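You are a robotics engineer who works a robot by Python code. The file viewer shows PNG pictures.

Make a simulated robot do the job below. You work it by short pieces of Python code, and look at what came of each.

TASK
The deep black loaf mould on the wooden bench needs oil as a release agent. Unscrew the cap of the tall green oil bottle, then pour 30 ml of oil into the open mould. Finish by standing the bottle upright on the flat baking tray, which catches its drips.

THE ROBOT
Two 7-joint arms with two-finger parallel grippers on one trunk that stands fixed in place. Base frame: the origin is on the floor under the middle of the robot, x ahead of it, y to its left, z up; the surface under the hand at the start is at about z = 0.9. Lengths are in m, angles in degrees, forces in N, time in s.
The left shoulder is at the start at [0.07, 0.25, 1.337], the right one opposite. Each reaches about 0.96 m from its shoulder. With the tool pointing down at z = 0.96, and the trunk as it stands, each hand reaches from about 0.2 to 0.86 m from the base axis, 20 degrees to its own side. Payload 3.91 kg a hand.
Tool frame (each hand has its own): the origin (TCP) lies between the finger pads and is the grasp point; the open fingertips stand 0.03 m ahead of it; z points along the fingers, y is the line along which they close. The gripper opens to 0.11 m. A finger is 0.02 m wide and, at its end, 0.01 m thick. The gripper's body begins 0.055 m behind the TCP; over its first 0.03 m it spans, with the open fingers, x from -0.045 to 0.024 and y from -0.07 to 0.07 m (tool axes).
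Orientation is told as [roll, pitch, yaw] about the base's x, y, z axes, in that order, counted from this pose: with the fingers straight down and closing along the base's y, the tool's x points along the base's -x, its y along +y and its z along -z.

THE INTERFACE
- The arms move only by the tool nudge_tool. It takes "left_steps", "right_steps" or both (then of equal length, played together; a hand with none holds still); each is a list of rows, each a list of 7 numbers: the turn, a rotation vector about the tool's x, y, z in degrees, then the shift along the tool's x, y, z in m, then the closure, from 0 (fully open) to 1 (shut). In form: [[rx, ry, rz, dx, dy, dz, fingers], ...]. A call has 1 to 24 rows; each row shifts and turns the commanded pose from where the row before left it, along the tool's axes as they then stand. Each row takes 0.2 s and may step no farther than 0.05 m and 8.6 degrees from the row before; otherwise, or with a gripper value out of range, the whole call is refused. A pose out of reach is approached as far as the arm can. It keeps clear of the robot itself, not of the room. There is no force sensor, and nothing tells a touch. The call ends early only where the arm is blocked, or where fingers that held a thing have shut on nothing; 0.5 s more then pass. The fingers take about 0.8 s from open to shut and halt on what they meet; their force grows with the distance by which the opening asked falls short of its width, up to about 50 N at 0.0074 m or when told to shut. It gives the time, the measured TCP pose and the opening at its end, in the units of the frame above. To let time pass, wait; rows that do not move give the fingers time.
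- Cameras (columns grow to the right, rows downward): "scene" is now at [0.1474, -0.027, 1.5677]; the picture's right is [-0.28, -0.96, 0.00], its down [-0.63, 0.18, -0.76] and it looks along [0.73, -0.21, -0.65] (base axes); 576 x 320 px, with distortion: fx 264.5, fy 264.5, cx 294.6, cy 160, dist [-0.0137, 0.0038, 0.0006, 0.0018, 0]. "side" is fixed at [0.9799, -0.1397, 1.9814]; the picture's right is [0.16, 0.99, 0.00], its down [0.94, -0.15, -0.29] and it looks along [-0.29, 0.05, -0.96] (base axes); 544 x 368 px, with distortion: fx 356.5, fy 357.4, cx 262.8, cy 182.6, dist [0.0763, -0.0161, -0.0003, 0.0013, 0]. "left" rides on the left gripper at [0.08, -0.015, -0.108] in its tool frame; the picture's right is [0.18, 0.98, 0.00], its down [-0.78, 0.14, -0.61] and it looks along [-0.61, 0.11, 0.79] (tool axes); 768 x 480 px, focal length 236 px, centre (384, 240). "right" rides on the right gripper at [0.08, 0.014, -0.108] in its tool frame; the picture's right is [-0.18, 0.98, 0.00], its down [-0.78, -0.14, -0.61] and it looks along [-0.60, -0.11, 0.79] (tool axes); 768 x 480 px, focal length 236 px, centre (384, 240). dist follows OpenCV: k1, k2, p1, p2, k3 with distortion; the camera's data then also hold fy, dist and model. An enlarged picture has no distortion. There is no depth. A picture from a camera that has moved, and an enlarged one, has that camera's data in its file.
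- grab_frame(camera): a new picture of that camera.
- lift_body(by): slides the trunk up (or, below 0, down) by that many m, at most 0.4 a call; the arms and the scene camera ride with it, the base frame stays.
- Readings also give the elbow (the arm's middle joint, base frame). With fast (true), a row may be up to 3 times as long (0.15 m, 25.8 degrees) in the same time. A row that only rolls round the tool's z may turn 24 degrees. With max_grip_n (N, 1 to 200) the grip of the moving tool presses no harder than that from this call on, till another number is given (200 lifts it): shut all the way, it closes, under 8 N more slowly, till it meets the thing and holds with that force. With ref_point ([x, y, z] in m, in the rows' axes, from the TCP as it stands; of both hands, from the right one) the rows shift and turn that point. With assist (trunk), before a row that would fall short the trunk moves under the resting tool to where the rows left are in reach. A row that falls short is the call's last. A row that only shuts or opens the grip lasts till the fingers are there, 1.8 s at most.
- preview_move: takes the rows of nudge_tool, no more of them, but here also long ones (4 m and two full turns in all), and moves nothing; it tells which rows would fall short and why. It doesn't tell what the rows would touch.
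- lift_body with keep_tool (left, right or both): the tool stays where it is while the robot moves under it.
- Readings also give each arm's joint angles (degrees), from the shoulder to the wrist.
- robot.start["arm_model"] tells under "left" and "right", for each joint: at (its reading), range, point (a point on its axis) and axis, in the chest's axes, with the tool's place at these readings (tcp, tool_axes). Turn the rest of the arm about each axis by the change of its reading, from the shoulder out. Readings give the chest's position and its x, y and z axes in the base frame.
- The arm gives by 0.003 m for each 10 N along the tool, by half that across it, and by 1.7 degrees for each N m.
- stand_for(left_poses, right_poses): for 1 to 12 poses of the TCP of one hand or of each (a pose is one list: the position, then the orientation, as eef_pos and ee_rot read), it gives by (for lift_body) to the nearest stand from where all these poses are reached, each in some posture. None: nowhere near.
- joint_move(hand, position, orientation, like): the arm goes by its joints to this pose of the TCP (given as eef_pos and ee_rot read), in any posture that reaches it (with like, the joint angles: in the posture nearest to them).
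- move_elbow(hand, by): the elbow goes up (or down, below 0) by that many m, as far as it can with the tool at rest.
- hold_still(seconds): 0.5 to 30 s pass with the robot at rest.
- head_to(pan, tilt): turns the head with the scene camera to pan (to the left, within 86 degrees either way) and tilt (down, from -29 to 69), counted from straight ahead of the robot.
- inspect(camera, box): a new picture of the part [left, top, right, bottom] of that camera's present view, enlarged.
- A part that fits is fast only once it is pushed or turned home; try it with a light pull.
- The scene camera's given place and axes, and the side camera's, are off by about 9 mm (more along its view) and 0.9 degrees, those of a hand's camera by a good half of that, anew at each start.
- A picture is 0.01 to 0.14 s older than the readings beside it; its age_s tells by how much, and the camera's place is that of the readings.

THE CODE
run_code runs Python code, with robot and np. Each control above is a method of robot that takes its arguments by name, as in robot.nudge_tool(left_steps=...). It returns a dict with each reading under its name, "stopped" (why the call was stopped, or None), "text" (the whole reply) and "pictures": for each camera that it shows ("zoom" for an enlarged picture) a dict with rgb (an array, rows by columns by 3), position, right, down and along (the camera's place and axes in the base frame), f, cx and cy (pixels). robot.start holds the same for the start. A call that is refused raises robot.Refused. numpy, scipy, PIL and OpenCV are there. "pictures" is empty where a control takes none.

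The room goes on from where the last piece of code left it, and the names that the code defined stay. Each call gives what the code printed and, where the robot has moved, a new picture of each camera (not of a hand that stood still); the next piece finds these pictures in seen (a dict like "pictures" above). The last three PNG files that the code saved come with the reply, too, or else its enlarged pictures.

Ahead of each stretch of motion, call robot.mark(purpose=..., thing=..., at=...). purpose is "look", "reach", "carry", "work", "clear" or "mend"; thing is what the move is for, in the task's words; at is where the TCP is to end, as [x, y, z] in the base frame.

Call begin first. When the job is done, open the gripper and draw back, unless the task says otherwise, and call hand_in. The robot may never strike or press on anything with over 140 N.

Request:
begin()

```text
The code runs in /workdir/runs/start0.
clock: 0.0
left_eef_pos: [0.6497, 0.1984, 1.2952]
left_ee_rot: [0.0, 0.0, 0.1]
left_gripper_width: 0.11
left_joint angles: [105.2, 35.5, -90.5, 84.8, 101.5, -99.2, 50.2]
left_elbow: [0.3961, 0.4684, 1.4278]
right_eef_pos: [0.6066, -0.3466, 1.3003]
right_ee_rot: [0.0, 0.0, 0.1]
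right_gripper_width: 0.1101
right_joint angles: [88.2, 51.1, -63.6, 92.3, -90.3, 114.9, -139.1]
right_elbow: [0.3358, -0.5509, 1.3374]
trunk travel left (down, up): [-0.772, 0.168]
chest position: [0.0058, -0.0006, 1.3358]
chest axes: [[1.0, 0.0, -0.0043], [0.0, 1.0, 0.0005], [0.0043, -0.0005, 1.0]]
head pan, tilt: [-16.1, 40.6]
at 0 s; pictures: scene, right, left, side
```

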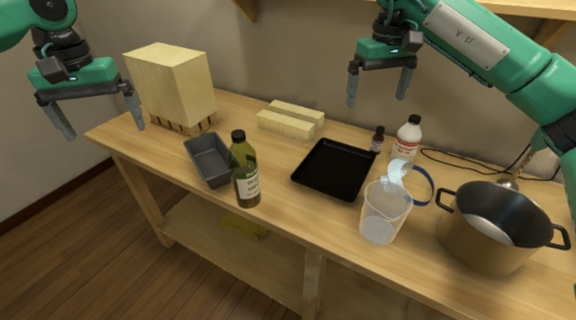

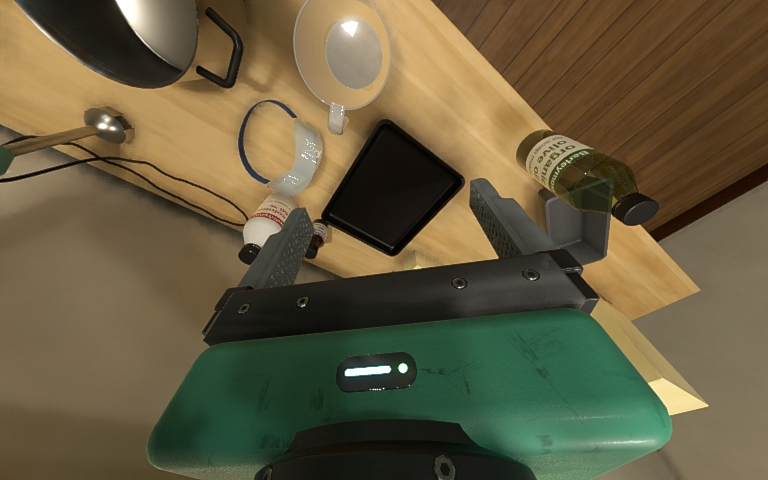

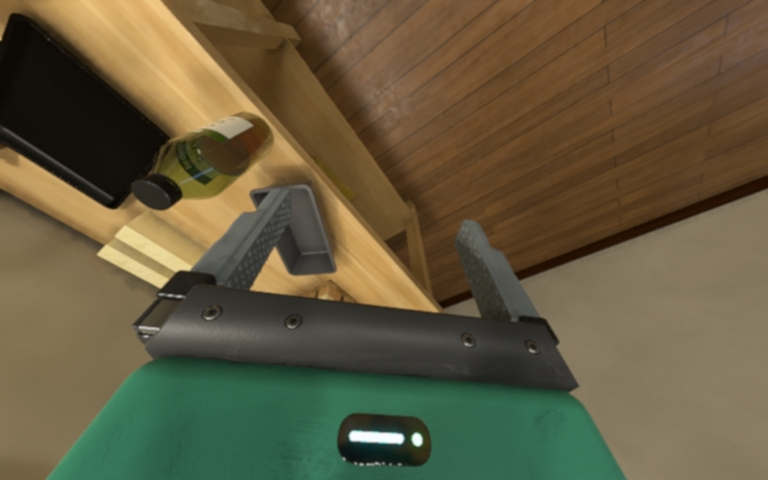

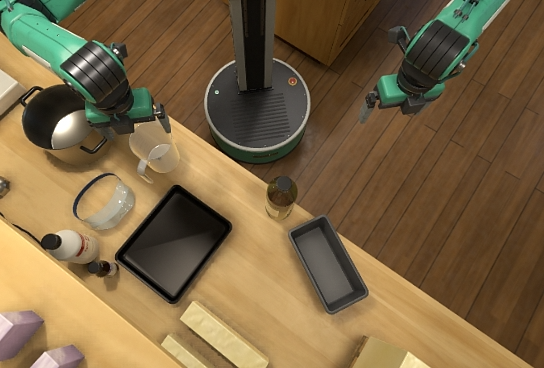

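```python
import json
s=robot.start
print(s.keys())
print(s['text'])
print(json.dumps(s['arm_model'],default=lambda o:np.asarray(o).tolist()))
for k,p in s['pictures'].items():
    print(k,{a:(b if a!='rgb' else b.shape) for a,b in p.items()})
r=robot.inspect(camera='scene',box=[170,115,290,215])
print(r['text'])
z1=r['pictures']['zoom']
print({a:(b if a!='rgb' else b.shape) for a,b in z1.items()})
r=robot.inspect(camera='side',box=[240,165,390,325])
z2=r['pictures']['zoom']
r=robot.inspect(camera='right',box=[500,110,680,280])
z3=r['pictures']['zoom']
```

```text
dict_keys(['stopped', 'text', 'clock', 'left_eef_pos', 'left_ee_rot', 'left_gripper_width', 'left_joint angles', 'left_elbow', 'right_eef_pos', 'right_ee_rot', 'right_gripper_width', 'right_joint angles', 'right_elbow', 'trunk travel left (down, up)', 'chest position', 'chest axes', 'head pan, tilt', 'pictures', 'arm_model'])
clock: 0.0
left_eef_pos: [0.6497, 0.1984, 1.2952]
left_ee_rot: [0.0, 0.0, 0.1]
left_gripper_width: 0.11
left_joint angles: [105.2, 35.5, -90.5, 84.8, 101.5, -99.2, 50.2]
left_elbow: [0.3961, 0.4684, 1.4278]
right_eef_pos: [0.6066, -0.3466, 1.3003]
right_ee_rot: [0.0, 0.0, 0.1]
right_gripper_width: 0.1101
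right_joint angles: [88.2, 51.1, -63.6, 92.3, -90.3, 114.9, -139.1]
right_elbow: [0.3358, -0.5509, 1.3374]
trunk travel left (down, up): [-0.772, 0.168]
chest position: [0.0058, -0.0006, 1.3358]
chest axes: [[1.0, 0.0, -0.0043], [0.0, 1.0, 0.0005], [0.0043, -0.0005, 1.0]]
head pan, tilt: [-16.1, 40.6]
{"left": {"at": [105.17, 35.53, -90.47, 84.79, 101.46, -99.24, 50.21], "range": [[-66.0, 170.0], [-23.0, 147.0], [-147.0, 147.0], [2.0, 144.0], [-164.0, 164.0], [-115.0, 115.0], [-172.0, 172.0]], "point": [[0.0642, 0.1751, 0.0005], [0.0642, 0.2507, 0.0005], [0.1583, 0.3204, 0.0264], [0.3893, 0.4669, 0.0898], [0.4786, 0.3903, 0.1135], [0.6375, 0.1997, 0.1553], [0.6379, 0.1996, 0.1003]], "axis": [[0.0, -1.0, 0.0005], [-0.2658, 0.0005, 0.964], [-0.7845, -0.5812, -0.216], [0.2612, 0.0062, -0.9653], [-0.6313, 0.7575, -0.166], [-0.7675, -0.641, -0.0059], [-0.0081, 0.0004, 1.0]], "slides": [false, false, false, false, false, false, false], "tcp": [0.639, 0.1996, -0.0347], "tool_axes": [[-1.0, -0.0013, -0.0081], [-0.0013, 1.0, -0.0004], [0.0081, -0.0004, -1.0]]}, "right": {"at": [88.2, 51.11, -63.62, 92.32, -90.31, 114.86, -139.13], "range": [[-66.0, 170.0], [-23.0, 147.0], [-147.0, 147.0], [2.0, 144.0], [-164.0, 164.0], [-115.0, 115.0], [-172.0, 172.0]], "point": [[0.0642, -0.1737, 0.0007], [0.0642, -0.2493, 0.0007], [0.1395, -0.3427, -0.0012], [0.3294, -0.5494, 0.0026], [0.4234, -0.4942, 0.053], [0.5953, -0.3448, 0.16], [0.5957, -0.3448, 0.105]], "axis": [[0.0, -1.0, 0.0005], [-0.0271, -0.0005, -0.9996], [0.6276, -0.7783, -0.0166], [-0.3214, -0.2785, 0.905], [0.683, 0.5938, 0.4253], [-0.6541, 0.7564, -0.0056], [0.0078, -0.0006, -1.0]], "slides": [false, false, false, false, false, false, false], "tcp": [0.5968, -0.3449, -0.03], "tool_axes": [[-1.0, 0.0003, -0.0078], [0.0003, 1.0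, -0.0006], [0.0078, -0.0006, -1.0]]}}
scene {'position': array([ 0.1474, -0.027 ,  1.5677]), 'right': array([-2.777e-01, -9.607e-01,  7.000e-04]), 'down': array([-0.6288,  0.1812, -0.7562]), 'along': array([ 0.7263, -0.2104, -0.6543]), 'f': 264.5, 'cx': 294.6, 'cy': 160.0, 'fy': 264.5, 'dist': array([-0.0137,  0.0038,  0.0006,  0.0018,  0.    ]), 'model': 'radial', 'age_s': 0.093, 'rgb': (320, 576, 3)}
right {'position': array([ 0.5282, -0.3321,  1.4065]), 'right': array([1.789e-01, 9.838e-01, 8.000e-04]), 'down': array([ 0.7758, -0.1416,  0.6149]), 'along': array([ 0.605 , -0.1094, -0.7887]), 'f': 236.2, 'cx': 384.0, 'cy': 240.0, 'age_s': 0.089, 'rgb': (480, 768, 3)}
left {'position': array([0.57  , 0.1837, 1.4023]), 'right': array([-0.1796,  0.9838,  0.001 ]), 'down': array([0.7758, 0.141 , 0.615 ]), 'along': array([ 0.6048,  0.1113, -0.7885]), 'f': 236.2, 'cx': 384.0, 'cy': 240.0, 'age_s': 0.114, 'rgb': (480, 768, 3)}
side {'position': array([ 0.9799, -0.1397,  1.9814]), 'right': array([0.161, 0.987, 0.   ]), 'down': array([ 0.9446, -0.1541, -0.2899]), 'along': array([-0.2861,  0.0467, -0.957 ]), 'f': 356.5, 'cx': 262.8, 'cy': 182.6, 'fy': 357.4, 'dist': array([ 0.0763, -0.0161, -0.0003,  0.0013,  0.    ]), 'model': 'radial', 'age_s': 0.1, 'rgb': (368, 544, 3)}
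3.18 times; it has an f, cx and cy of its own
{'position': array([ 0.1474, -0.027 ,  1.5677]), 'right': array([-2.777e-01, -9.607e-01,  7.000e-04]), 'down': array([-0.6288,  0.1812, -0.7562]), 'along': array([ 0.7263, -0.2104, -0.6543]), 'f': 841.7, 'cx': 494.8, 'cy': 144.1, 'age_s': 0.093, 'rgb': (320, 576, 3)}
at 0 s; pictures: 002_zoom.png, 003_zoom.png, 004_zoom.png
```

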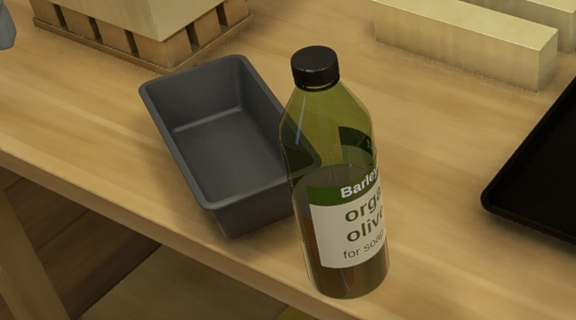

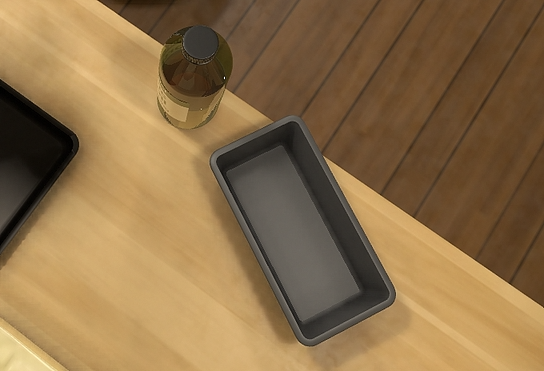

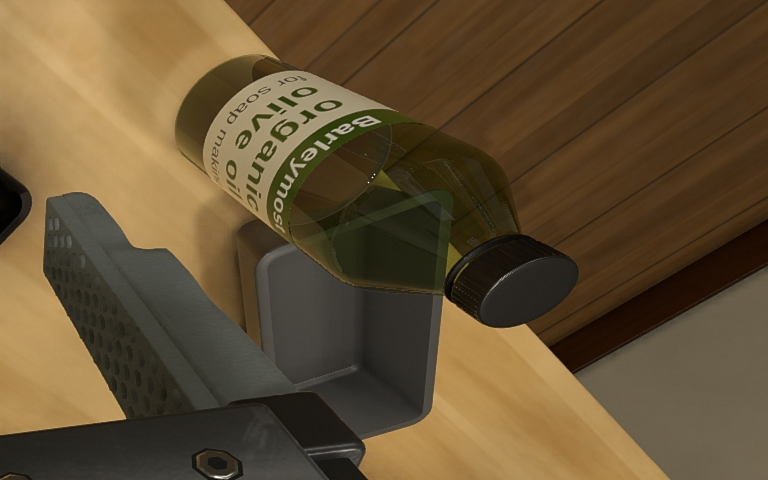

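```python
import cv2
from PIL import Image
from scipy.spatial.transform import Rotation as Rot
np.set_printoptions(precision=4,suppress=True,linewidth=160)
def zoom(cam,box):
    return robot.inspect(camera=cam,box=box)['pictures']['zoom']
def ray(p,u,v):
    x=(u-p['cx'])/p['f']; y=(v-p['cy'])/p.get('fy',p['f'])
    if 'dist' in p:
        K=np.array([[p['f'],0,p['cx']],[0,p.get('fy',p['f']),p['cy']],[0,0,1]])
        x,y=cv2.undistortPoints(np.array([[[u,v]]],float),K,np.array(p['dist']))[0,0]
    d=np.array(p['along'])+x*np.array(p['right'])+y*np.array(p['down'])
    return np.array(p['position']),d/np.linalg.norm(d)
def proj(p,X):
    X=np.atleast_2d(X)-p['position']
    c=np.stack([X@p['right'],X@p['down'],X@p['along']],1)
    x=c[:,0]/c[:,2];y=c[:,1]/c[:,2]
    if 'dist' in p:
        k1,k2,p1,p2,k3=p['dist'];r2=x*x+y*y
        f=1+k1*r2+k2*r2*r2
        x,y=x*f+2*p1*x*y+p2*(r2+2*x*x),y*f+p1*(r2+2*y*y)+2*p2*x*y
    return np.stack([p['cx']+p['f']*x,p['cy']+p.get('fy',p['f'])*y],1)
def onz(p,u,v,z):
    o,d=ray(p,u,v);return o+d*(z-o[2])/d[2]
def tri(*a):
    A=np.zeros((3,3));b=np.zeros(3);rs=[ray(*x) for x in a]
    for o,d in rs:
        M=np.eye(3)-np.outer(d,d);A+=M;b+=M@o
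    X=np.linalg.solve(A,b)
    return X,[float(np.linalg.norm(np.cross(X-o,d))) for o,d in rs]
def save(p,name,k=1):
    a=p['rgb'] if isinstance(p,dict) else p
    im=Image.fromarray(np.asarray(a).astype(np.uint8))
    if k!=1: im=im.resize((int(im.width*k),int(im.height*k)),Image.LANCZOS)
    im.save(name)
zs=zoom('scene',[215,122,275,212]);save(zs,'a.png',2)
zl=zoom('left',[125,100,285,220]);save(zl,'b.png',1.5)
zd=zoom('side',[250,165,320,230]);save(zd,'c.png',2)
for p in (zs,zl,zd): print(p['f'],p['cx'],p['cy'],p['rgb'].shape)
```

```text
937.4 464.3 135.1 (320, 576, 3)
945.0 1100.0 560.0 (480, 768, 3)
2043.8 145.1 100.5 (371, 544, 3)
at 0 s; pictures: a.png, b.png, c.png
```

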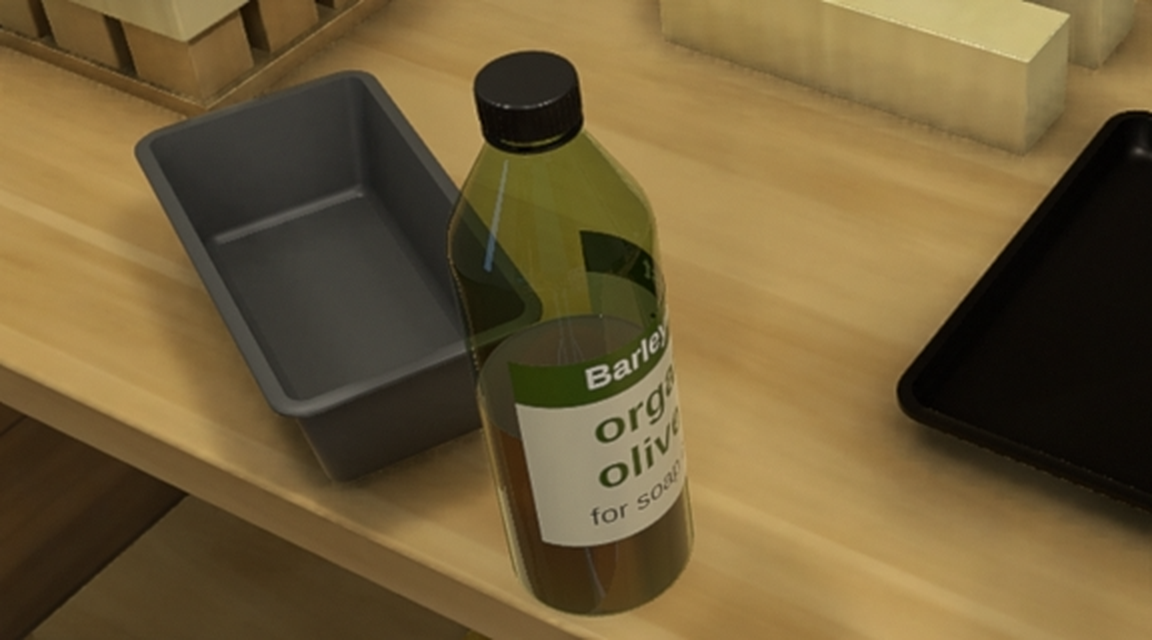

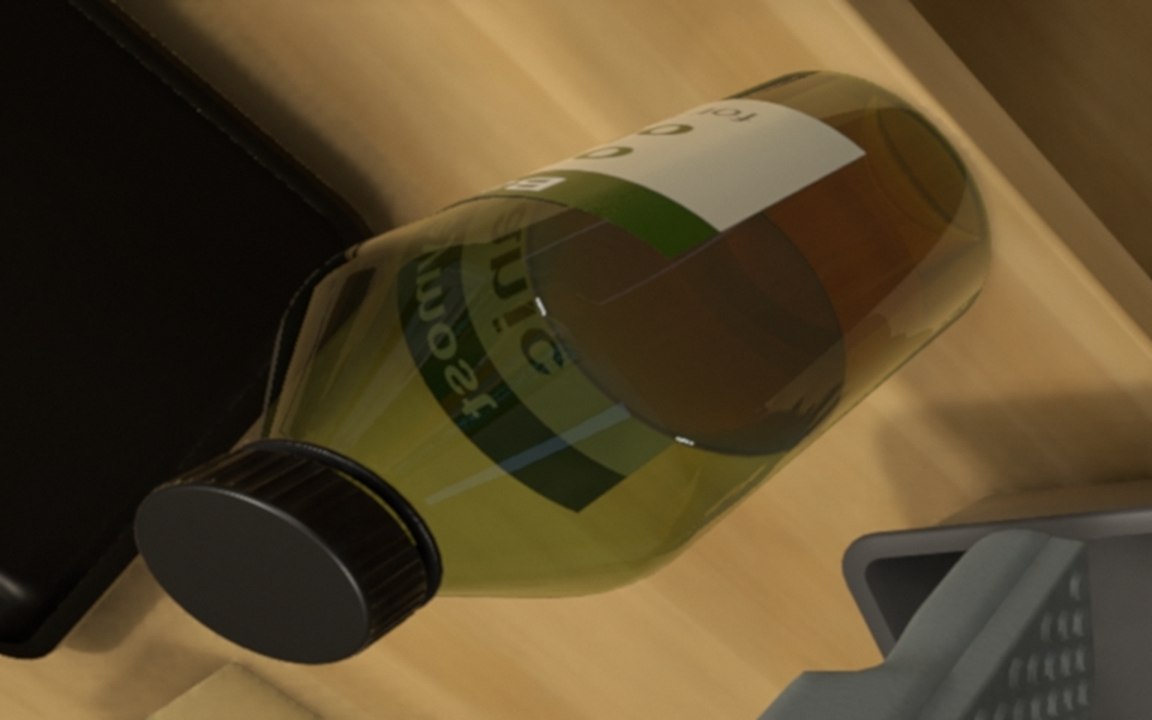

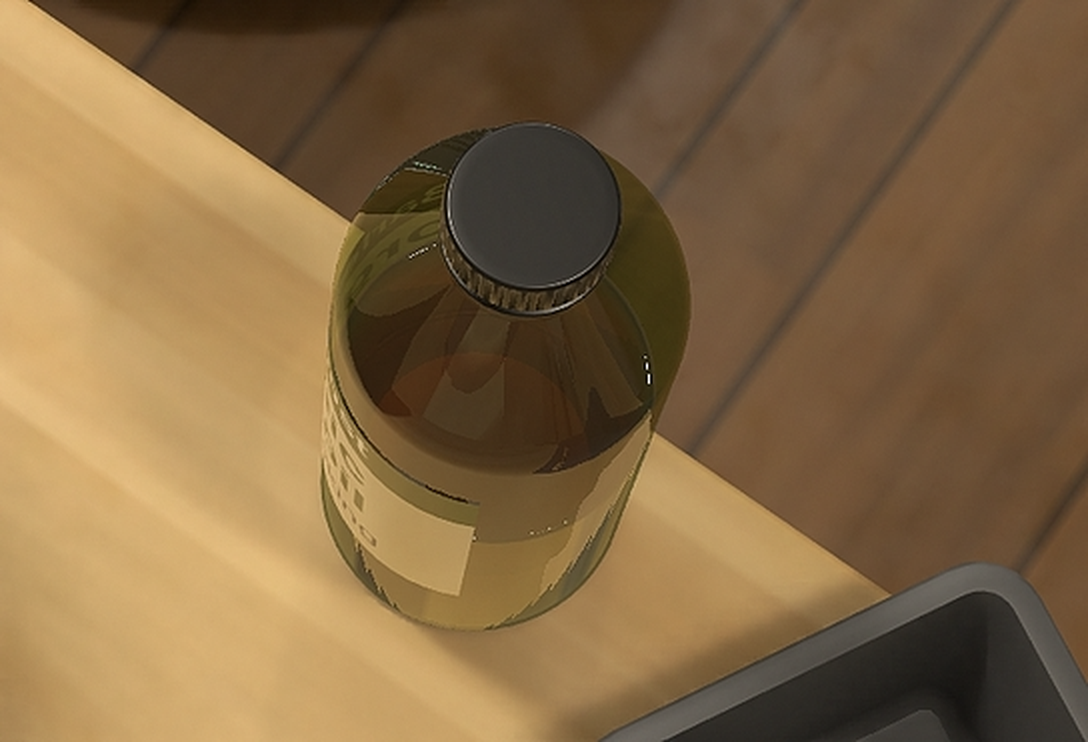

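```python
def h(u,v,k): return ((u+0.5)/k-0.5,(v+0.5)/k-0.5)
obs={}
obs['cap']=[('scene',zs,*h(526,80,2)),('left',zl,*h(252,574,1.5)),('side',zd,*h(533,207,2)),('right',z3,529,293)]
print(tri(*[o[1:] for o in obs['cap']]))
ts=zoom('scene',[245,90,395,210]);save(ts,'a.png',2)
tr=zoom('right',[310,110,480,275]);save(tr,'b.png',1.5)
td=zoom('side',[100,175,290,368]);save(td,'c.png',2)
```

```text
(array([ 0.7399, -0.0476,  1.1609]), [0.006105981219373777, 0.003935759859687913, 0.00434874797732426, 0.0053773284443422295])
at 0 s; pictures: a.png, b.png, c.png
```

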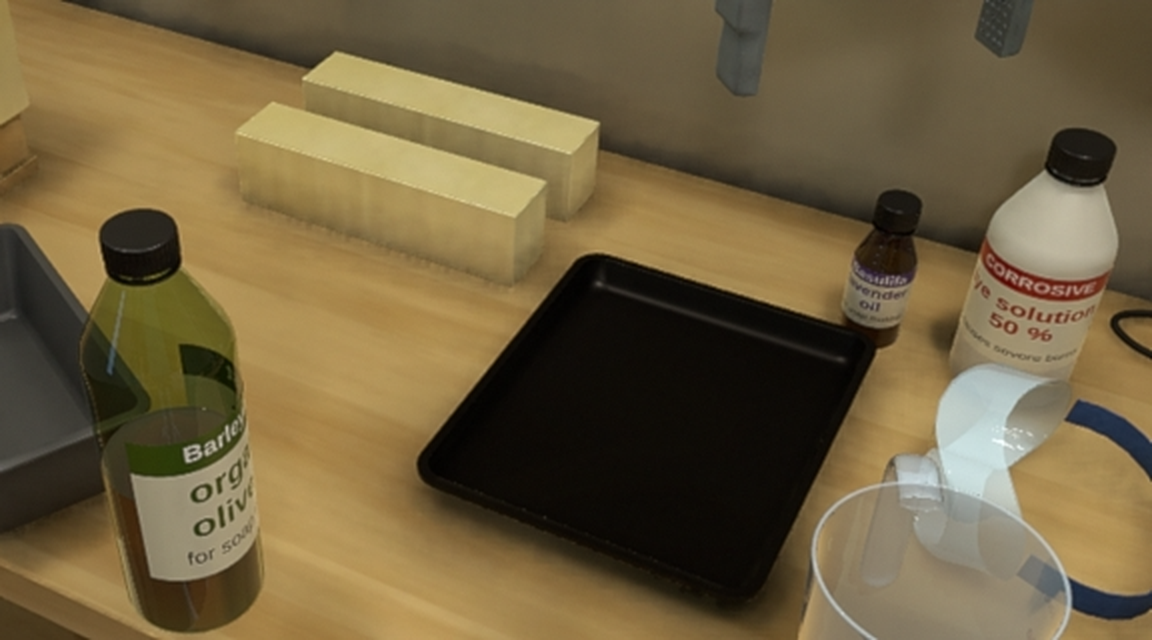

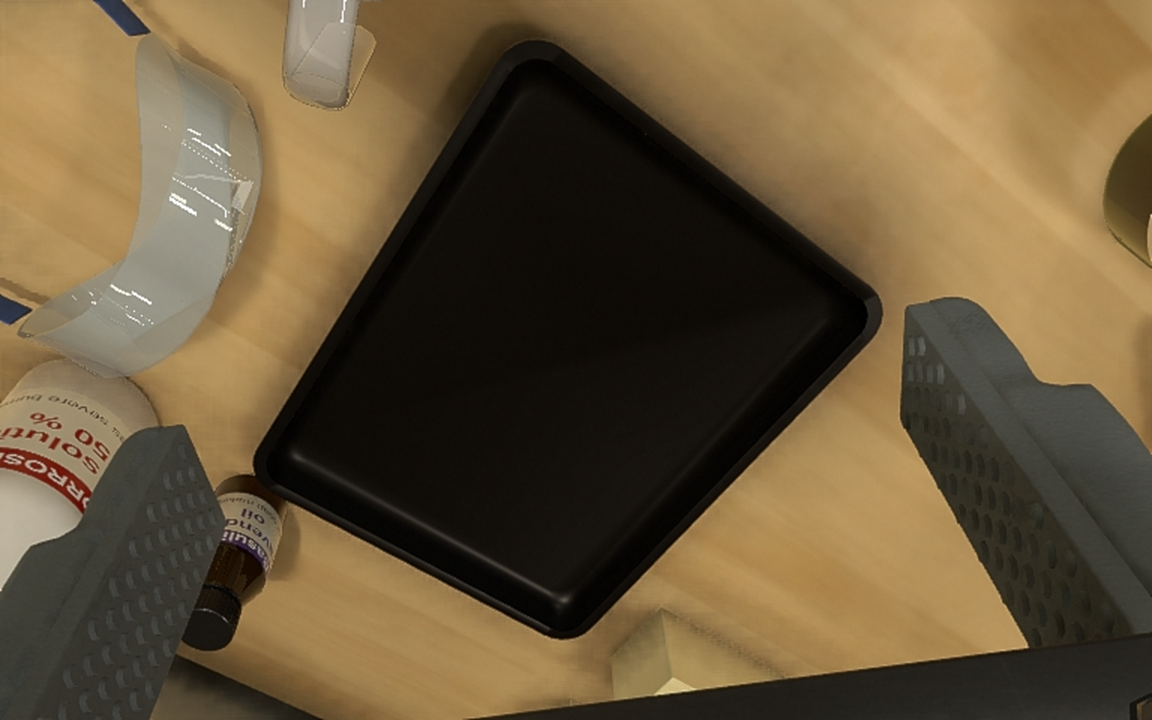

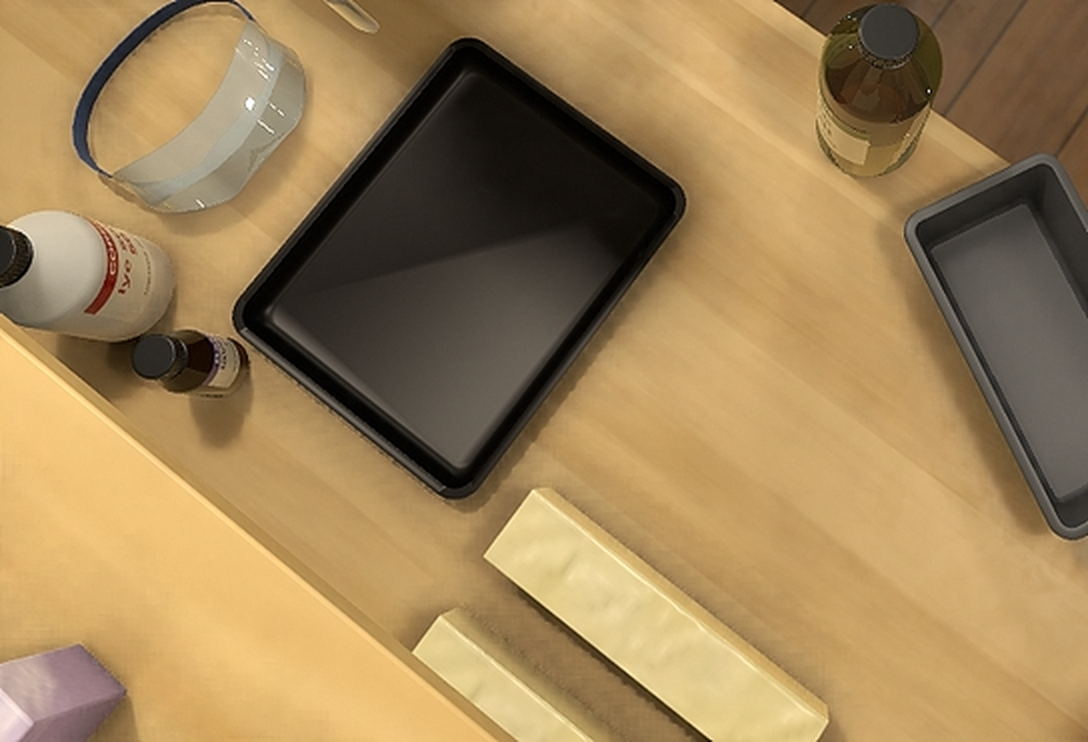

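```python
tl=zoom('left',[0,0,230,300]);save(tl,'a.png',1.5)
ml=zoom('left',[235,170,355,290]);save(ml,'b.png',1.5)
md=zoom('side',[275,205,380,322]);save(md,'c.png',2)
```

```text
at 0 s; pictures: a.png, b.png, c.png
```

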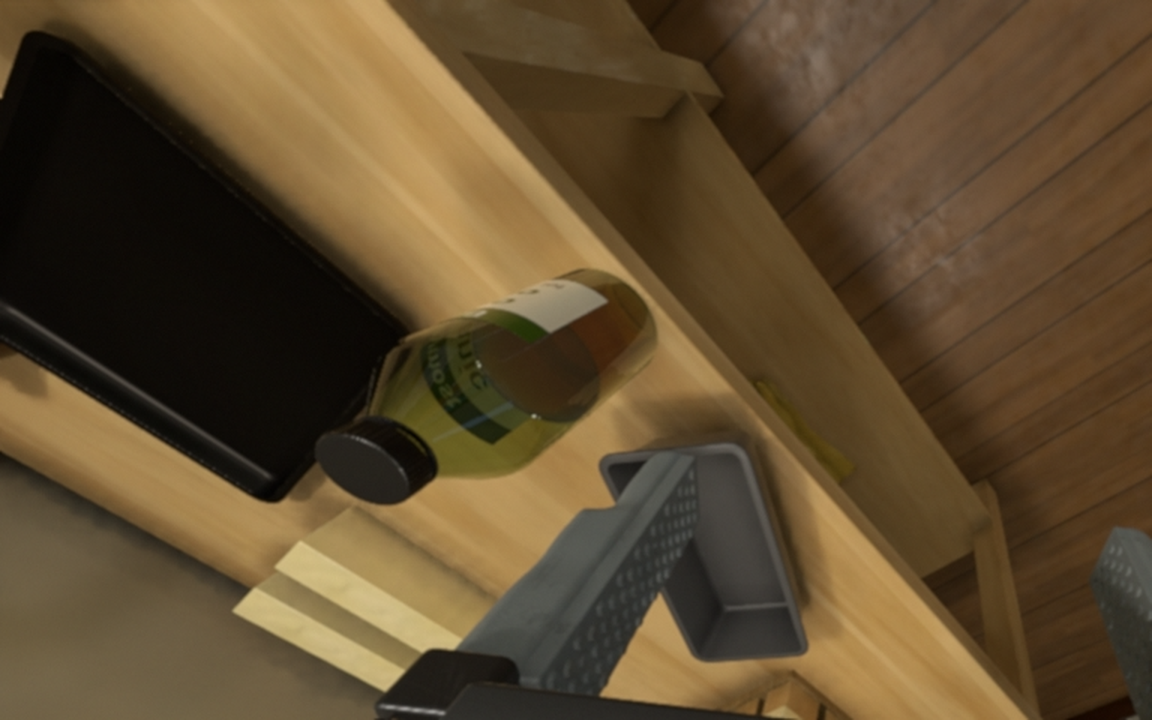

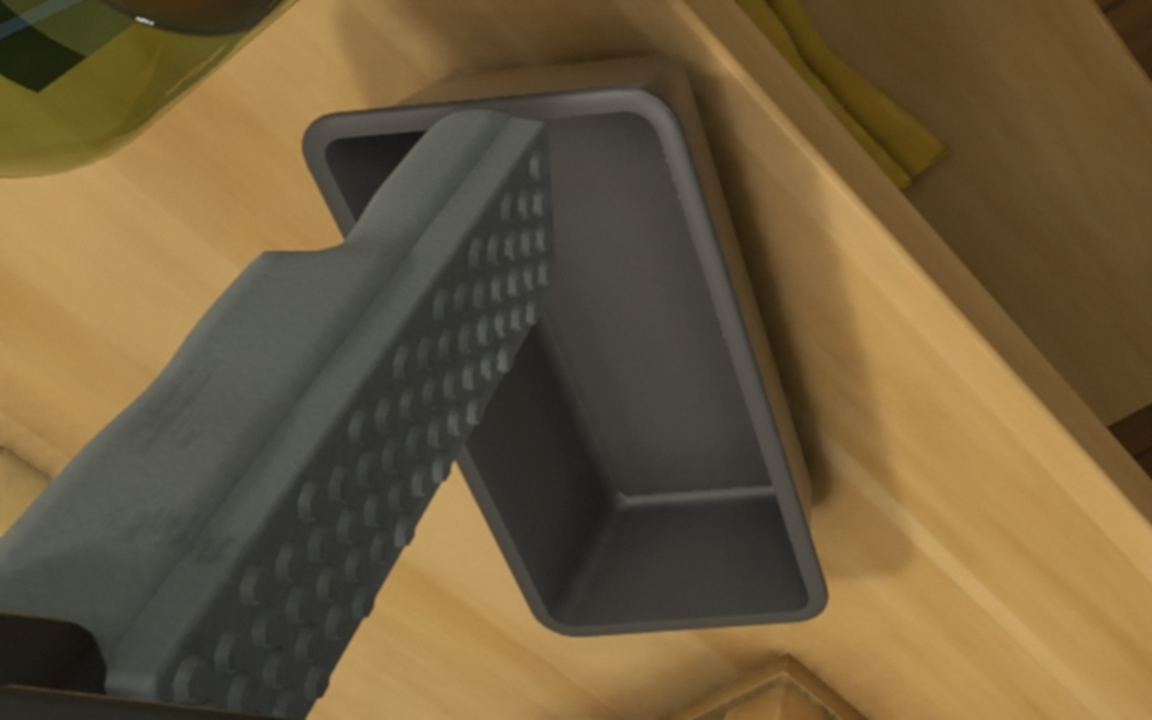

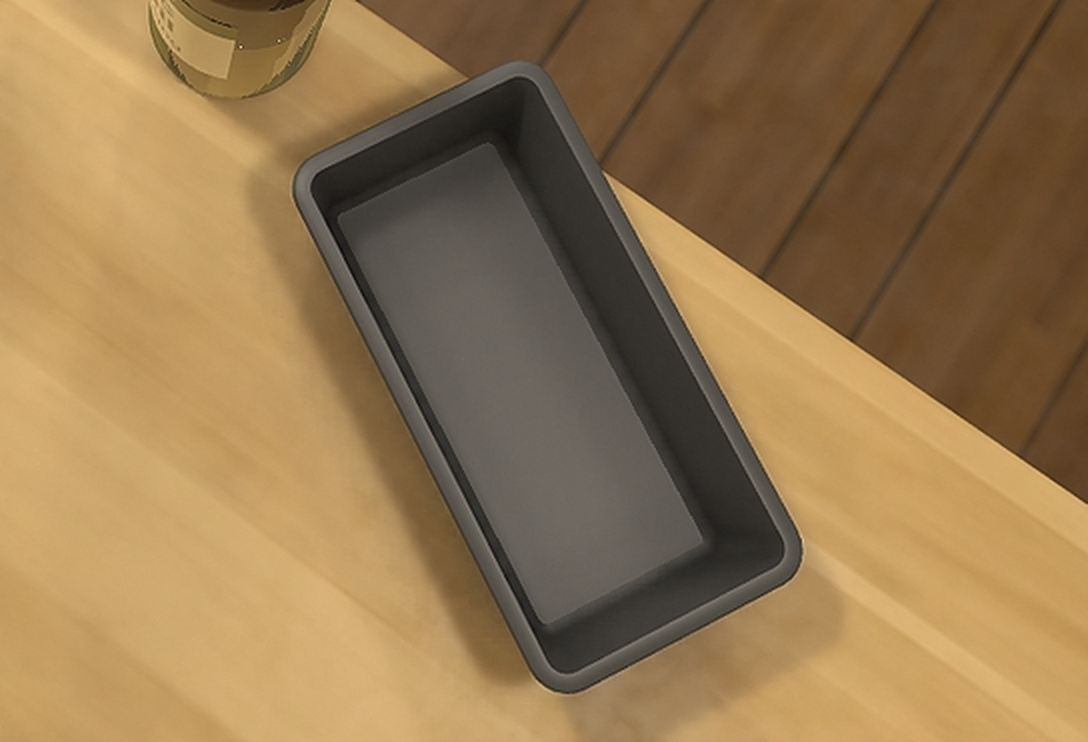

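```python
from scipy.optimize import least_squares
def O(c,p,u,v,k): return (c,p,*h(u,v,k))
obs['A']=[O('side',md,297,172,2),O('left',ml,308,126,1.5),O('scene',zs,541,314,2),O('right',z3,261,258,1)]
obs['B']=[O('side',md,534,63,2),O('left',ml,660,94,1.5),O('scene',zs,287,414,2),O('right',z3,450,194,1)]
obs['C']=[O('side',md,799,572,2),O('left',ml,823,613,1.5),O('scene',zs,138,146,2),O('right',z3,427,414,1)]
obs['D']=[O('side',md,555,690,2),O('left',ml,556,632,1.5),O('scene',zs,364,72,2)]
obs['T1']=[O('side',td,466,38,2),O('right',tr,534,41,1.5),O('scene',ts,745,597,2),O('left',tl,32,33,1.5)]
obs['T2']=[O('side',td,686,200,2),O('right',tr,882,312,1.5),O('scene',ts,420,472,2)]
obs['T3']=[O('side',td,457,499,2),O('right',tr,568,638,1.5),O('scene',ts,592,255,2),O('left',tl,274,502,1.5)]
obs['T4']=[O('side',td,233,317,2),O('right',tr,254,470,1.5),O('scene',ts,876,340,2)]
obs['S1']=[O('side',td,536,489,2),O('right',tr,672,678,1.5),O('scene',ts,515,217,2),O('left',tl,301,541,1.5)]
obs['S2']=[O('side',td,484,556,2),O('scene',ts,546,182,2),O('left',tl,275,567,1.5)]
obs['S3']=[O('side',td,828,722,2),O('scene',ts,236,133,2)]
obs['S1b']=[O('side',td,549,488,2),O('right',tr,662,608,1.5),O('scene',ts,513,284,2),O('left',tl,355,507,1.5)]
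obs['S4']=[O('side',td,442,614,2),O('scene',ts,572,154,2),O('left',tl,254,588,1.5)]
obs['lav']=[O('side',td,154,356,2),O('scene',ts,899,200,2),O('right',tr,209,631,1.5)]
obs['L1']=[O('side',zd,478,504,2),O('scene',zs,509,363,2),O('left',zl,677,257,1.5)]
obs['L2']=[O('side',zd,474,526,2),O('scene',zs,516,404,2),O('left',zl,721,231,1.5)]
obs['L3']=[O('side',zd,462,596,2),O('scene',zs,543,541,2),O('left',zl,865,153,1.5)]
cams=['scene','side','left','right']
def corr(p,e):
    # e: shift (camera axes), rotation (camera axes)
    q=dict(p);R=np.stack([p['right'],p['down'],p['along']],1)
    q['position']=np.array(p['position'])+R@e[:3]
    R2=R@Rot.from_rotvec(e[3:]).as_matrix()
    q['right'],q['down'],q['along']=R2[:,0],R2[:,1],R2[:,2]
    return q
def BA(obs):
    names=list(obs)
    X0=np.array([tri(*[o[1:] for o in obs[n]])[0] for n in names])
    def res(x):
        E=x[:24].reshape(4,6);X=x[24:].reshape(-1,3);r=[]
        for i,c in enumerate(cams):
            k=1 if i<2 else 0.55
            r+=list(E[i,:3]/(k*np.array([.0045,.0045,.007])))+list(E[i,3:]/np.radians(.52*k))
        for n,Xi in zip(names,X):
            sg=0.0012 if n in 'A B C D T1 T2 T3 T4'.split() else 0.0005
            for c,p,u,v in obs[n]:
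                o,d=ray(corr(p,E[cams.index(c)]),u,v)
                r+=list(np.cross(Xi-o,d)/sg)
        return np.array(r)
    sol=least_squares(res,np.r_[np.zeros(24),X0.ravel()],loss='soft_l1',f_scale=2,x_scale=0.01)
    E=sol.x[:24].reshape(4,6);X=sol.x[24:].reshape(-1,3)
    cov=np.linalg.inv(sol.jac.T@sol.jac);sd=np.sqrt(np.diag(cov))[24:].reshape(-1,3)
    for n,Xi,s_ in zip(names,X,sd):
        print(n,Xi,s_,[round(1000*np.linalg.norm(np.cross(Xi-ray(corr(p,E[cams.index(c)]),u,v)[0],ray(corr(p,E[cams.index(c)]),u,v)[1])),1) for c,p,u,v in obs[n]])
    print(np.c_[E[:,:3]*1000,np.degrees(E[:,3:])])
    return dict(zip(cams,E)),dict(zip(names,X))
CE,PT=BA(obs)
```

```text
cap [ 0.6645 -0.0453  1.2733] [0.0041 0.0065 0.0065] [np.float64(12.9), np.float64(5.7), np.float64(0.5), np.float64(1.4)]
A [ 0.7101 -0.0427  1.1739] [0.0064 0.007  0.0115] [np.float64(8.6), np.float64(5.4), np.float64(7.7), np.float64(1.0)]
B [0.6923 0.0207 1.1752] [0.0057 0.0082 0.0114] [np.float64(11.1), np.float64(5.8), np.float64(10.5), np.float64(0.9)]
C [0.8173 0.0565 1.1747] [0.0112 0.0095 0.0112] [np.float64(2.9), np.float64(4.6), np.float64(3.4), np.float64(3.1)]
D [ 0.835  -0.0072  1.176 ] [0.0119 0.0077 0.0111] [np.float64(1.7), np.float64(1.2), np.float64(1.7)]
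T1 [ 0.5967 -0.214   1.1532] [0.0034 0.01   0.0126] [np.float64(18.3), np.float64(2.1), np.float64(4.0), np.float64(4.2)]
T2 [ 0.6728 -0.1322  1.1578] [0.0051 0.0076 0.0124] [np.float64(6.0), np.float64(4.5), np.float64(3.0)]
T3 [ 0.7801 -0.2305  1.1552] [0.0096 0.0106 0.0122] [np.float64(1.6), np.float64(1.1), np.float64(0.8), np.float64(2.4)]
T4 [ 0.6939 -0.3118  1.1607] [0.006  0.0139 0.0122] [np.float64(2.2), np.float64(0.9), np.float64(1.4)]
S1 [ 0.7845 -0.1987  1.1765] [0.0096 0.0094 0.0111] [np.float64(1.4), np.float64(0.7), np.float64(0.7), np.float64(1.0)]
S2 [ 0.8044 -0.2183  1.178 ] [0.0105 0.01   0.011 ] [np.float64(0.6), np.float64(0.0), np.float64(0.5)]
S3 [ 0.8803 -0.1026  1.1775] [0.0141 0.0072 0.011 ] [np.float64(1.2), np.float64(1.0)]
S1b [ 0.7805 -0.1972  1.147 ] [0.0096 0.0094 0.0126] [np.float64(2.1), np.float64(1.7), np.float64(0.8), np.float64(3.2)]
S4 [ 0.8209 -0.2347  1.1794] [0.0113 0.0107 0.0109] [np.float64(1.5), np.float64(0.0), np.float64(1.6)]
lav [ 0.7184 -0.3248  1.2026] [0.0066 0.0142 0.0099] [np.float64(3.6), np.float64(0.3), np.float64(1.3)]
L1 [ 0.6661 -0.0458  1.192 ] [0.0048 0.0069 0.0107] [np.float64(2.6), np.float64(3.5), np.float64(4.0)]
L2 [ 0.6649 -0.0454  1.1808] [0.0047 0.007  0.0113] [np.float64(2.5), np.float64(3.3), np.float64(3.5)]
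L3 [ 0.6606 -0.0434  1.1397] [0.0047 0.0071 0.0135] [np.float64(1.3), np.float64(1.6), np.float64(1.8)]
[[-16.2553 -49.3615 203.1057   2.5452  -2.4192  -0.6814]
 [ -5.544  -11.1297 272.401   10.9918   1.9753   0.0683]
 [-94.232   -5.1265   0.9424   0.3665  -2.8224   0.2449]
 [124.3852   1.6228  -7.2985  -0.2802   0.9877  -0.2446]]
at 0 s; pictures: none, as the robot has not moved
```

```python
def BA(obs):
    names=list(obs)
    X0=np.array([tri(*[o[1:] for o in obs[n]])[0] for n in names])
    def res(x):
        E=x[:24].reshape(4,6);X=x[24:].reshape(-1,3);r=[]
        for i,c in enumerate(cams):
            k=1 if i<2 else 0.55
            r+=list(E[i,:3]/(k*np.array([.0045,.0045,.007])))+list(E[i,3:]/np.radians(.52*k))
        for n,Xi in zip(names,X):
            sg=0.002 if n in 'A B C D T1 T2 T3 T4'.split() else 0.0008
            for c,p,u,v in obs[n]:
                o,d=ray(corr(p,E[cams.index(c)]),u,v)
                r+=list(np.cross(Xi-o,d)/np.linalg.norm(Xi-o)/sg)
        return np.array(r)
    sol=least_squares(res,np.r_[np.zeros(24),X0.ravel()],x_scale=0.01)
    E=sol.x[:24].reshape(4,6);X=sol.x[24:].reshape(-1,3)
    cov=np.linalg.inv(sol.jac.T@sol.jac);sd=np.sqrt(np.diag(cov))[24:].reshape(-1,3)
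    for n,Xi,s_ in zip(names,X,sd):
        print(n,Xi,s_,[round(float(1000*np.linalg.norm(np.cross(Xi-ray(corr(p,E[cams.index(c)]),u,v)[0],ray(corr(p,E[cams.index(c)]),u,v)[1]))),1) for c,p,u,v in obs[n]])
    print(np.c_[E[:,:3]*1000,np.degrees(E[:,3:])])
    return dict(zip(cams,E)),dict(zip(names,X))
CE,PT=BA(obs)
```

```text
cap [ 0.7122 -0.0388  1.1928] [0.0024 0.0019 0.0028] [10.4, 2.8, 10.5, 1.0]
A [ 0.7925 -0.0333  1.0244] [0.0031 0.0023 0.0039] [17.1, 6.5, 11.5, 2.5]
B [0.7628 0.0734 1.0266] [0.003  0.0024 0.004 ] [19.4, 7.2, 18.3, 2.7]
C [0.966  0.1308 1.0342] [0.004  0.0027 0.0042] [9.6, 8.9, 19.9, 6.7]
D [0.9974 0.0269 1.0352] [0.0042 0.0026 0.0042] [6.3, 5.4, 15.1]
T1 [ 0.6025 -0.3248  0.9835] [0.0027 0.0027 0.0043] [27.2, 3.1, 8.7, 10.2]
T2 [ 0.7349 -0.1851  0.9928] [0.0031 0.0025 0.0044] [12.8, 3.7, 5.8]
T3 [ 0.9113 -0.3518  0.9916] [0.0039 0.0031 0.0046] [5.0, 1.7, 3.3, 4.2]
T4 [ 0.7647 -0.4878  1.008 ] [0.0034 0.0037 0.0048] [1.3, 1.0, 2.5]
S1 [ 0.9154 -0.297   1.0303] [0.0036 0.0027 0.004 ] [4.5, 1.8, 0.7, 1.4]
S2 [ 0.9471 -0.3291  1.0338] [0.0037 0.0029 0.0041] [0.6, 0.6, 0.4]
S3 [ 1.0761 -0.1324  1.0242] [0.0043 0.0026 0.0044] [0.3, 0.3]
S1b [ 0.9132 -0.2957  0.9765] [0.0037 0.0028 0.0044] [6.3, 1.7, 2.9, 4.1]
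S4 [ 0.975  -0.3577  1.0362] [0.0039 0.0031 0.0042] [2.4, 0.7, 1.8]
lav [ 0.8006 -0.5059  1.0831] [0.0032 0.0035 0.0038] [5.3, 3.2, 2.0]
L1 [ 0.7083 -0.0355  1.0581] [0.0026 0.0021 0.0036] [12.9, 9.1, 3.5]
L2 [ 0.7081 -0.0355  1.038 ] [0.0027 0.0021 0.0037] [12.0, 8.5, 3.4]
L3 [ 0.7078 -0.0345  0.9621] [0.0028 0.0023 0.0043] [6.9, 5.0, 2.2]
[[  8.5237   5.1047  25.5973   1.4579  -0.441   -2.0692]
 [-14.3392  33.3705  -1.4573   5.7574   1.4806  -0.2305]
 [  0.6337  -8.0857  -2.4557  -1.8941  -2.257    0.6648]
 [  8.7499   2.9798 -25.6057  -0.3585   1.5667  -0.6321]]
at 0 s; pictures: none, as the robot has not moved
```

```python
for n in obs:
    X,r=tri(*[o[1:] for o in obs[n]]);print(n,X,[(o[0],round(1000*a,1)) for o,a in zip(obs[n],r)])
for p in (zs,zl,zd,z3,ts,tr,td,tl,ml,md): print(p['position'],p['along'],p['f'],p['cx'],p['cy'],p['rgb'].shape,list(p))
```

```text
cap [ 0.7399 -0.0476  1.1609] [('scene', 6.1), ('left', 3.9), ('side', 4.3), ('right', 5.4)]
A [ 0.8298 -0.0388  0.9674] [('side', 3.6), ('left', 2.8), ('scene', 6.2), ('right', 3.8)]
B [0.7979 0.0775 0.9665] [('side', 5.3), ('left', 3.6), ('scene', 7.2), ('right', 1.6)]
C [1.0296 0.1459 0.9634] [('side', 8.5), ('left', 5.9), ('scene', 9.7), ('right', 7.1)]
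D [1.0617 0.0292 0.9687] [('side', 4.2), ('left', 2.3), ('scene', 6.4)]
T1 [ 0.6213 -0.3512  0.9252] [('side', 6.3), ('right', 5.6), ('scene', 2.8), ('left', 5.2)]
T2 [ 0.779  -0.197   0.9154] [('side', 4.1), ('right', 4.0), ('scene', 1.9)]
T3 [ 0.9672 -0.389   0.9183] [('side', 4.8), ('right', 4.8), ('scene', 3.5), ('left', 3.2)]
T4 [ 0.8123 -0.5442  0.9185] [('side', 3.0), ('right', 6.6), ('scene', 4.1)]
S1 [ 0.969  -0.3259  0.9656] [('side', 3.8), ('right', 4.4), ('scene', 4.0), ('left', 4.3)]
S2 [ 1.0077 -0.365   0.9674] [('side', 2.7), ('scene', 4.5), ('left', 4.8)]
S3 [ 1.1497 -0.148   0.9654] [('side', 4.8), ('scene', 4.8)]
S1b [ 0.9694 -0.3266  0.9023] [('side', 4.6), ('right', 5.9), ('scene', 3.8), ('left', 3.5)]
S4 [ 1.0393 -0.3972  0.9682] [('side', 2.7), ('scene', 3.8), ('left', 5.0)]
lav [ 0.8458 -0.5598  1.0147] [('side', 3.5), ('scene', 3.9), ('right', 6.9)]
L1 [ 0.7518 -0.0435  1.003 ] [('side', 24.3), ('scene', 29.2), ('left', 27.4)]
L2 [ 0.7517 -0.0435  0.9787] [('side', 24.5), ('scene', 29.6), ('left', 27.8)]
L3 [ 0.7514 -0.0427  0.8877] [('side', 24.6), ('scene', 29.3), ('left', 28.4)]
[ 0.1474 -0.027   1.5677] [ 0.7263 -0.2104 -0.6543] 937.4 464.3 135.1 (320, 576, 3) ['position', 'right', 'down', 'along', 'f', 'cx', 'cy', 'age_s', 'rgb']
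[0.57   0.1837 1.4023] [ 0.6048  0.1113 -0.7885] 945.0 1100.0 560.0 (480, 768, 3) ['position', 'right', 'down', 'along', 'f', 'cx', 'cy', 'age_s', 'rgb']
[ 0.9799 -0.1397  1.9814] [-0.2861  0.0467 -0.957 ] 2043.8 145.1 100.5 (371, 544, 3) ['position', 'right', 'down', 'along', 'f', 'cx', 'cy', 'age_s', 'rgb']
[ 0.5282 -0.3321  1.4065] [ 0.605  -0.1094 -0.7887] 667.0 -197.6 367.1 (480, 768, 3) ['position', 'right', 'down', 'along', 'f', 'cx', 'cy', 'age_s', 'rgb']
[ 0.1474 -0.027   1.5677] [ 0.7263 -0.2104 -0.6543] 704.2 220.4 186.7 (320, 576, 3) ['position', 'right', 'down', 'along', 'f', 'cx', 'cy', 'age_s', 'rgb']
[ 0.5282 -0.3321  1.4065] [ 0.605  -0.1094 -0.7887] 687.3 352.0 378.2 (480, 768, 3) ['position', 'right', 'down', 'along', 'f', 'cx', 'cy', 'age_s', 'rgb']
[ 0.9799 -0.1397  1.9814] [-0.2861  0.0467 -0.957 ] 699.8 402.9 14.9 (371, 544, 3) ['position', 'right', 'down', 'along', 'f', 'cx', 'cy', 'age_s', 'rgb']
[0.57   0.1837 1.4023] [ 0.6048  0.1113 -0.7885] 378.0 614.4 384.0 (480, 768, 3) ['position', 'right', 'down', 'along', 'f', 'cx', 'cy', 'age_s', 'rgb']
[0.57   0.1837 1.4023] [ 0.6048  0.1113 -0.7885] 945.0 740.0 280.0 (480, 768, 3) ['position', 'right', 'down', 'along', 'f', 'cx', 'cy', 'age_s', 'rgb']
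[ 0.9799 -0.1397  1.9814] [-0.2861  0.0467 -0.957 ] 1146.0 66.0 -71.2 (371, 544, 3) ['position', 'right', 'down', 'along', 'f', 'cx', 'cy', 'age_s', 'rgb']
at 0 s; pictures: none, as the robot has not moved
```

```python
for n in ('L1','L2','L3'): obs[n]=obs[n][1:]
CE,PT=BA(obs)
```

```text
cap [ 0.7373 -0.0455  1.1607] [0.0026 0.002  0.003 ] [0.2, 0.1, 0.3, 0.3]
A [ 0.8272 -0.0367  0.9672] [0.0034 0.0024 0.0045] [1.5, 0.7, 1.8, 0.7]
B [0.7943 0.0789 0.969 ] [0.0033 0.0025 0.0046] [0.6, 1.2, 0.3, 2.2]
C [1.0253 0.1461 0.9657] [0.0047 0.003  0.0051] [3.3, 1.7, 2.3, 3.1]
D [1.0578 0.0312 0.9669] [0.0049 0.0029 0.0051] [1.0, 1.1, 2.1]
T1 [ 0.6189 -0.3472  0.9256] [0.0028 0.0029 0.0049] [2.2, 0.8, 2.8, 2.4]
T2 [ 0.7746 -0.195   0.9186] [0.0034 0.0027 0.0052] [0.3, 0.3, 1.0]
T3 [ 0.9655 -0.3867  0.9156] [0.0045 0.0036 0.0055] [2.2, 1.2, 1.0, 2.3]
T4 [ 0.8074 -0.5407  0.9194] [0.004  0.0044 0.006 ] [1.0, 0.5, 1.4]
S1 [ 0.9672 -0.3244  0.9631] [0.0041 0.003  0.0047] [1.8, 1.1, 0.6, 0.6]
S2 [ 1.0039 -0.3618  0.9635] [0.0044 0.0033 0.0049] [0.3, 0.6, 0.3]
S3 [ 1.1439 -0.1475  0.9621] [0.0051 0.0029 0.0052] [0.1, 0.2]
S1b [ 0.9672 -0.3243  0.8999] [0.0042 0.0032 0.0053] [0.4, 0.6, 0.8, 0.7]
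S4 [ 1.0356 -0.394   0.964 ] [0.0046 0.0035 0.005 ] [0.8, 0.2, 0.5]
lav [ 0.8411 -0.5564  1.015 ] [0.0036 0.0041 0.0046] [1.4, 0.3, 0.5]
L1 [ 0.706  -0.0197  1.053 ] [0.0026 0.0022 0.0037] [0.7, 0.2]
L2 [ 0.7055 -0.0197  1.0322] [0.0027 0.0022 0.0038] [0.2, 0.1]
L3 [ 0.7051 -0.0196  0.9512] [0.0028 0.0023 0.0044] [0.4, 0.2]
[[-2.1189  3.3262 13.4486 -0.0224  0.2332  0.2523]
 [-2.9665 -3.687  -0.5864  0.1887  0.3941 -0.1016]
 [ 1.7966 -1.8928  3.5446  0.0551  0.1717 -0.0828]
 [-1.1295  3.5451 -4.9301  0.2117 -0.0009  0.0917]]
at 0 s; pictures: none, as the robot has not moved
```

```python
def C(c,p): return corr(p,CE[c])
bx,by=PT['cap'][:2]
def circ(c,r,z,n=120):
    t=np.linspace(0,2*np.pi,n);return np.c_[c[0]+r*np.cos(t),c[1]+r*np.sin(t),np.full(n,z)]
def fitcirc(pts,x0,fixc=False):
    def res(x):
        c=(bx,by) if fixc else x[2:4]
        return [np.hypot(*(onz(C(cn,p),u,v,x[1])[:2]-c))-x[0] for cn,p,u,v in pts]
    s=least_squares(res,x0 if fixc else list(x0)+[bx,by],x_scale=.01)
    return s.x,np.round(1000*s.fun,2)
# oil surface
oil=[O('left',zl,u,v,1.5) for u,v in [(527,262),(545,310),(600,385),(684,441),(750,455),(810,435),(846,365),(830,295),(770,217)]]+[O('scene',zs,u,v,2) for u,v in [(479,385),(500,345),(570,315),(640,325),(497,425),(518,438)]]
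print('oil',fitcirc(oil,[.04,1.02]),fitcirc(oil,[.04,1.02],True))
capt=[O('side',zd,u,v,2) for u,v in [(533,122),(621,205),(445,207),(533,291)]]+[O('left',zl,u,v,1.5) for u,v in [(134,525),(315,664),(200,625),(370,620),(200,484)]]+[O('scene',zs,u,v,2) for u,v in [(474,85),(530,51),(579,76)]]
print('captop',fitcirc(capt,[.02,1.16]))
def overlay(p,curves,name,k=2,col=(255,0,0)):
    im=cv2.resize(np.ascontiguousarray(p['rgb']).astype(np.uint8),None,fx=k,fy=k,interpolation=cv2.INTER_CUBIC)
    for X in curves:
        uv=(proj(p,X)+.5)*k-.5
        for a in uv:
            if np.all(np.abs(a)<5000): cv2.circle(im,(int(round(a[0]*16)),int(round(a[1]*16))),10,col,-1,cv2.LINE_AA,4)
    Image.fromarray(im).save(name)
# rectified side view: plane through the bottle's axis
zr=zoom('right',[510,120,665,232]);zr2=zoom('right',[580,150,665,230]);zs2=zoom('scene',[222,125,266,172]);zs3=zoom('scene',[226,165,270,212])
save(zr2,'a.png',1.5);save(zs2,'b.png',2);save(zs3,'c.png',2)
```

```text
oil (array([ 0.0393,  1.0102,  0.7375, -0.0446]), array([ 0.57, -0.54, -0.8 , -0.02,  0.4 , -0.23, -0.02,  0.03, -0.12, -0.09,  0.25, -0.09,  0.64, -0.15,  0.16])) (array([0.0397, 1.0095]), array([-0.4 , -1.36, -1.22,  0.  ,  0.68,  0.2 ,  0.31,  0.1 , -0.46,  0.66,  1.23,  0.42,  0.12, -0.1 , -0.2 ]))
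captop (array([ 0.0186,  1.1609,  0.7378, -0.0456]), array([ 0.32, -0.07, -0.13, -0.41, -0.36,  0.13,  0.4 ,  0.35, -0.49, -0.06, -0.32,  0.65]))
at 0 s; pictures: a.png, b.png, c.png
```

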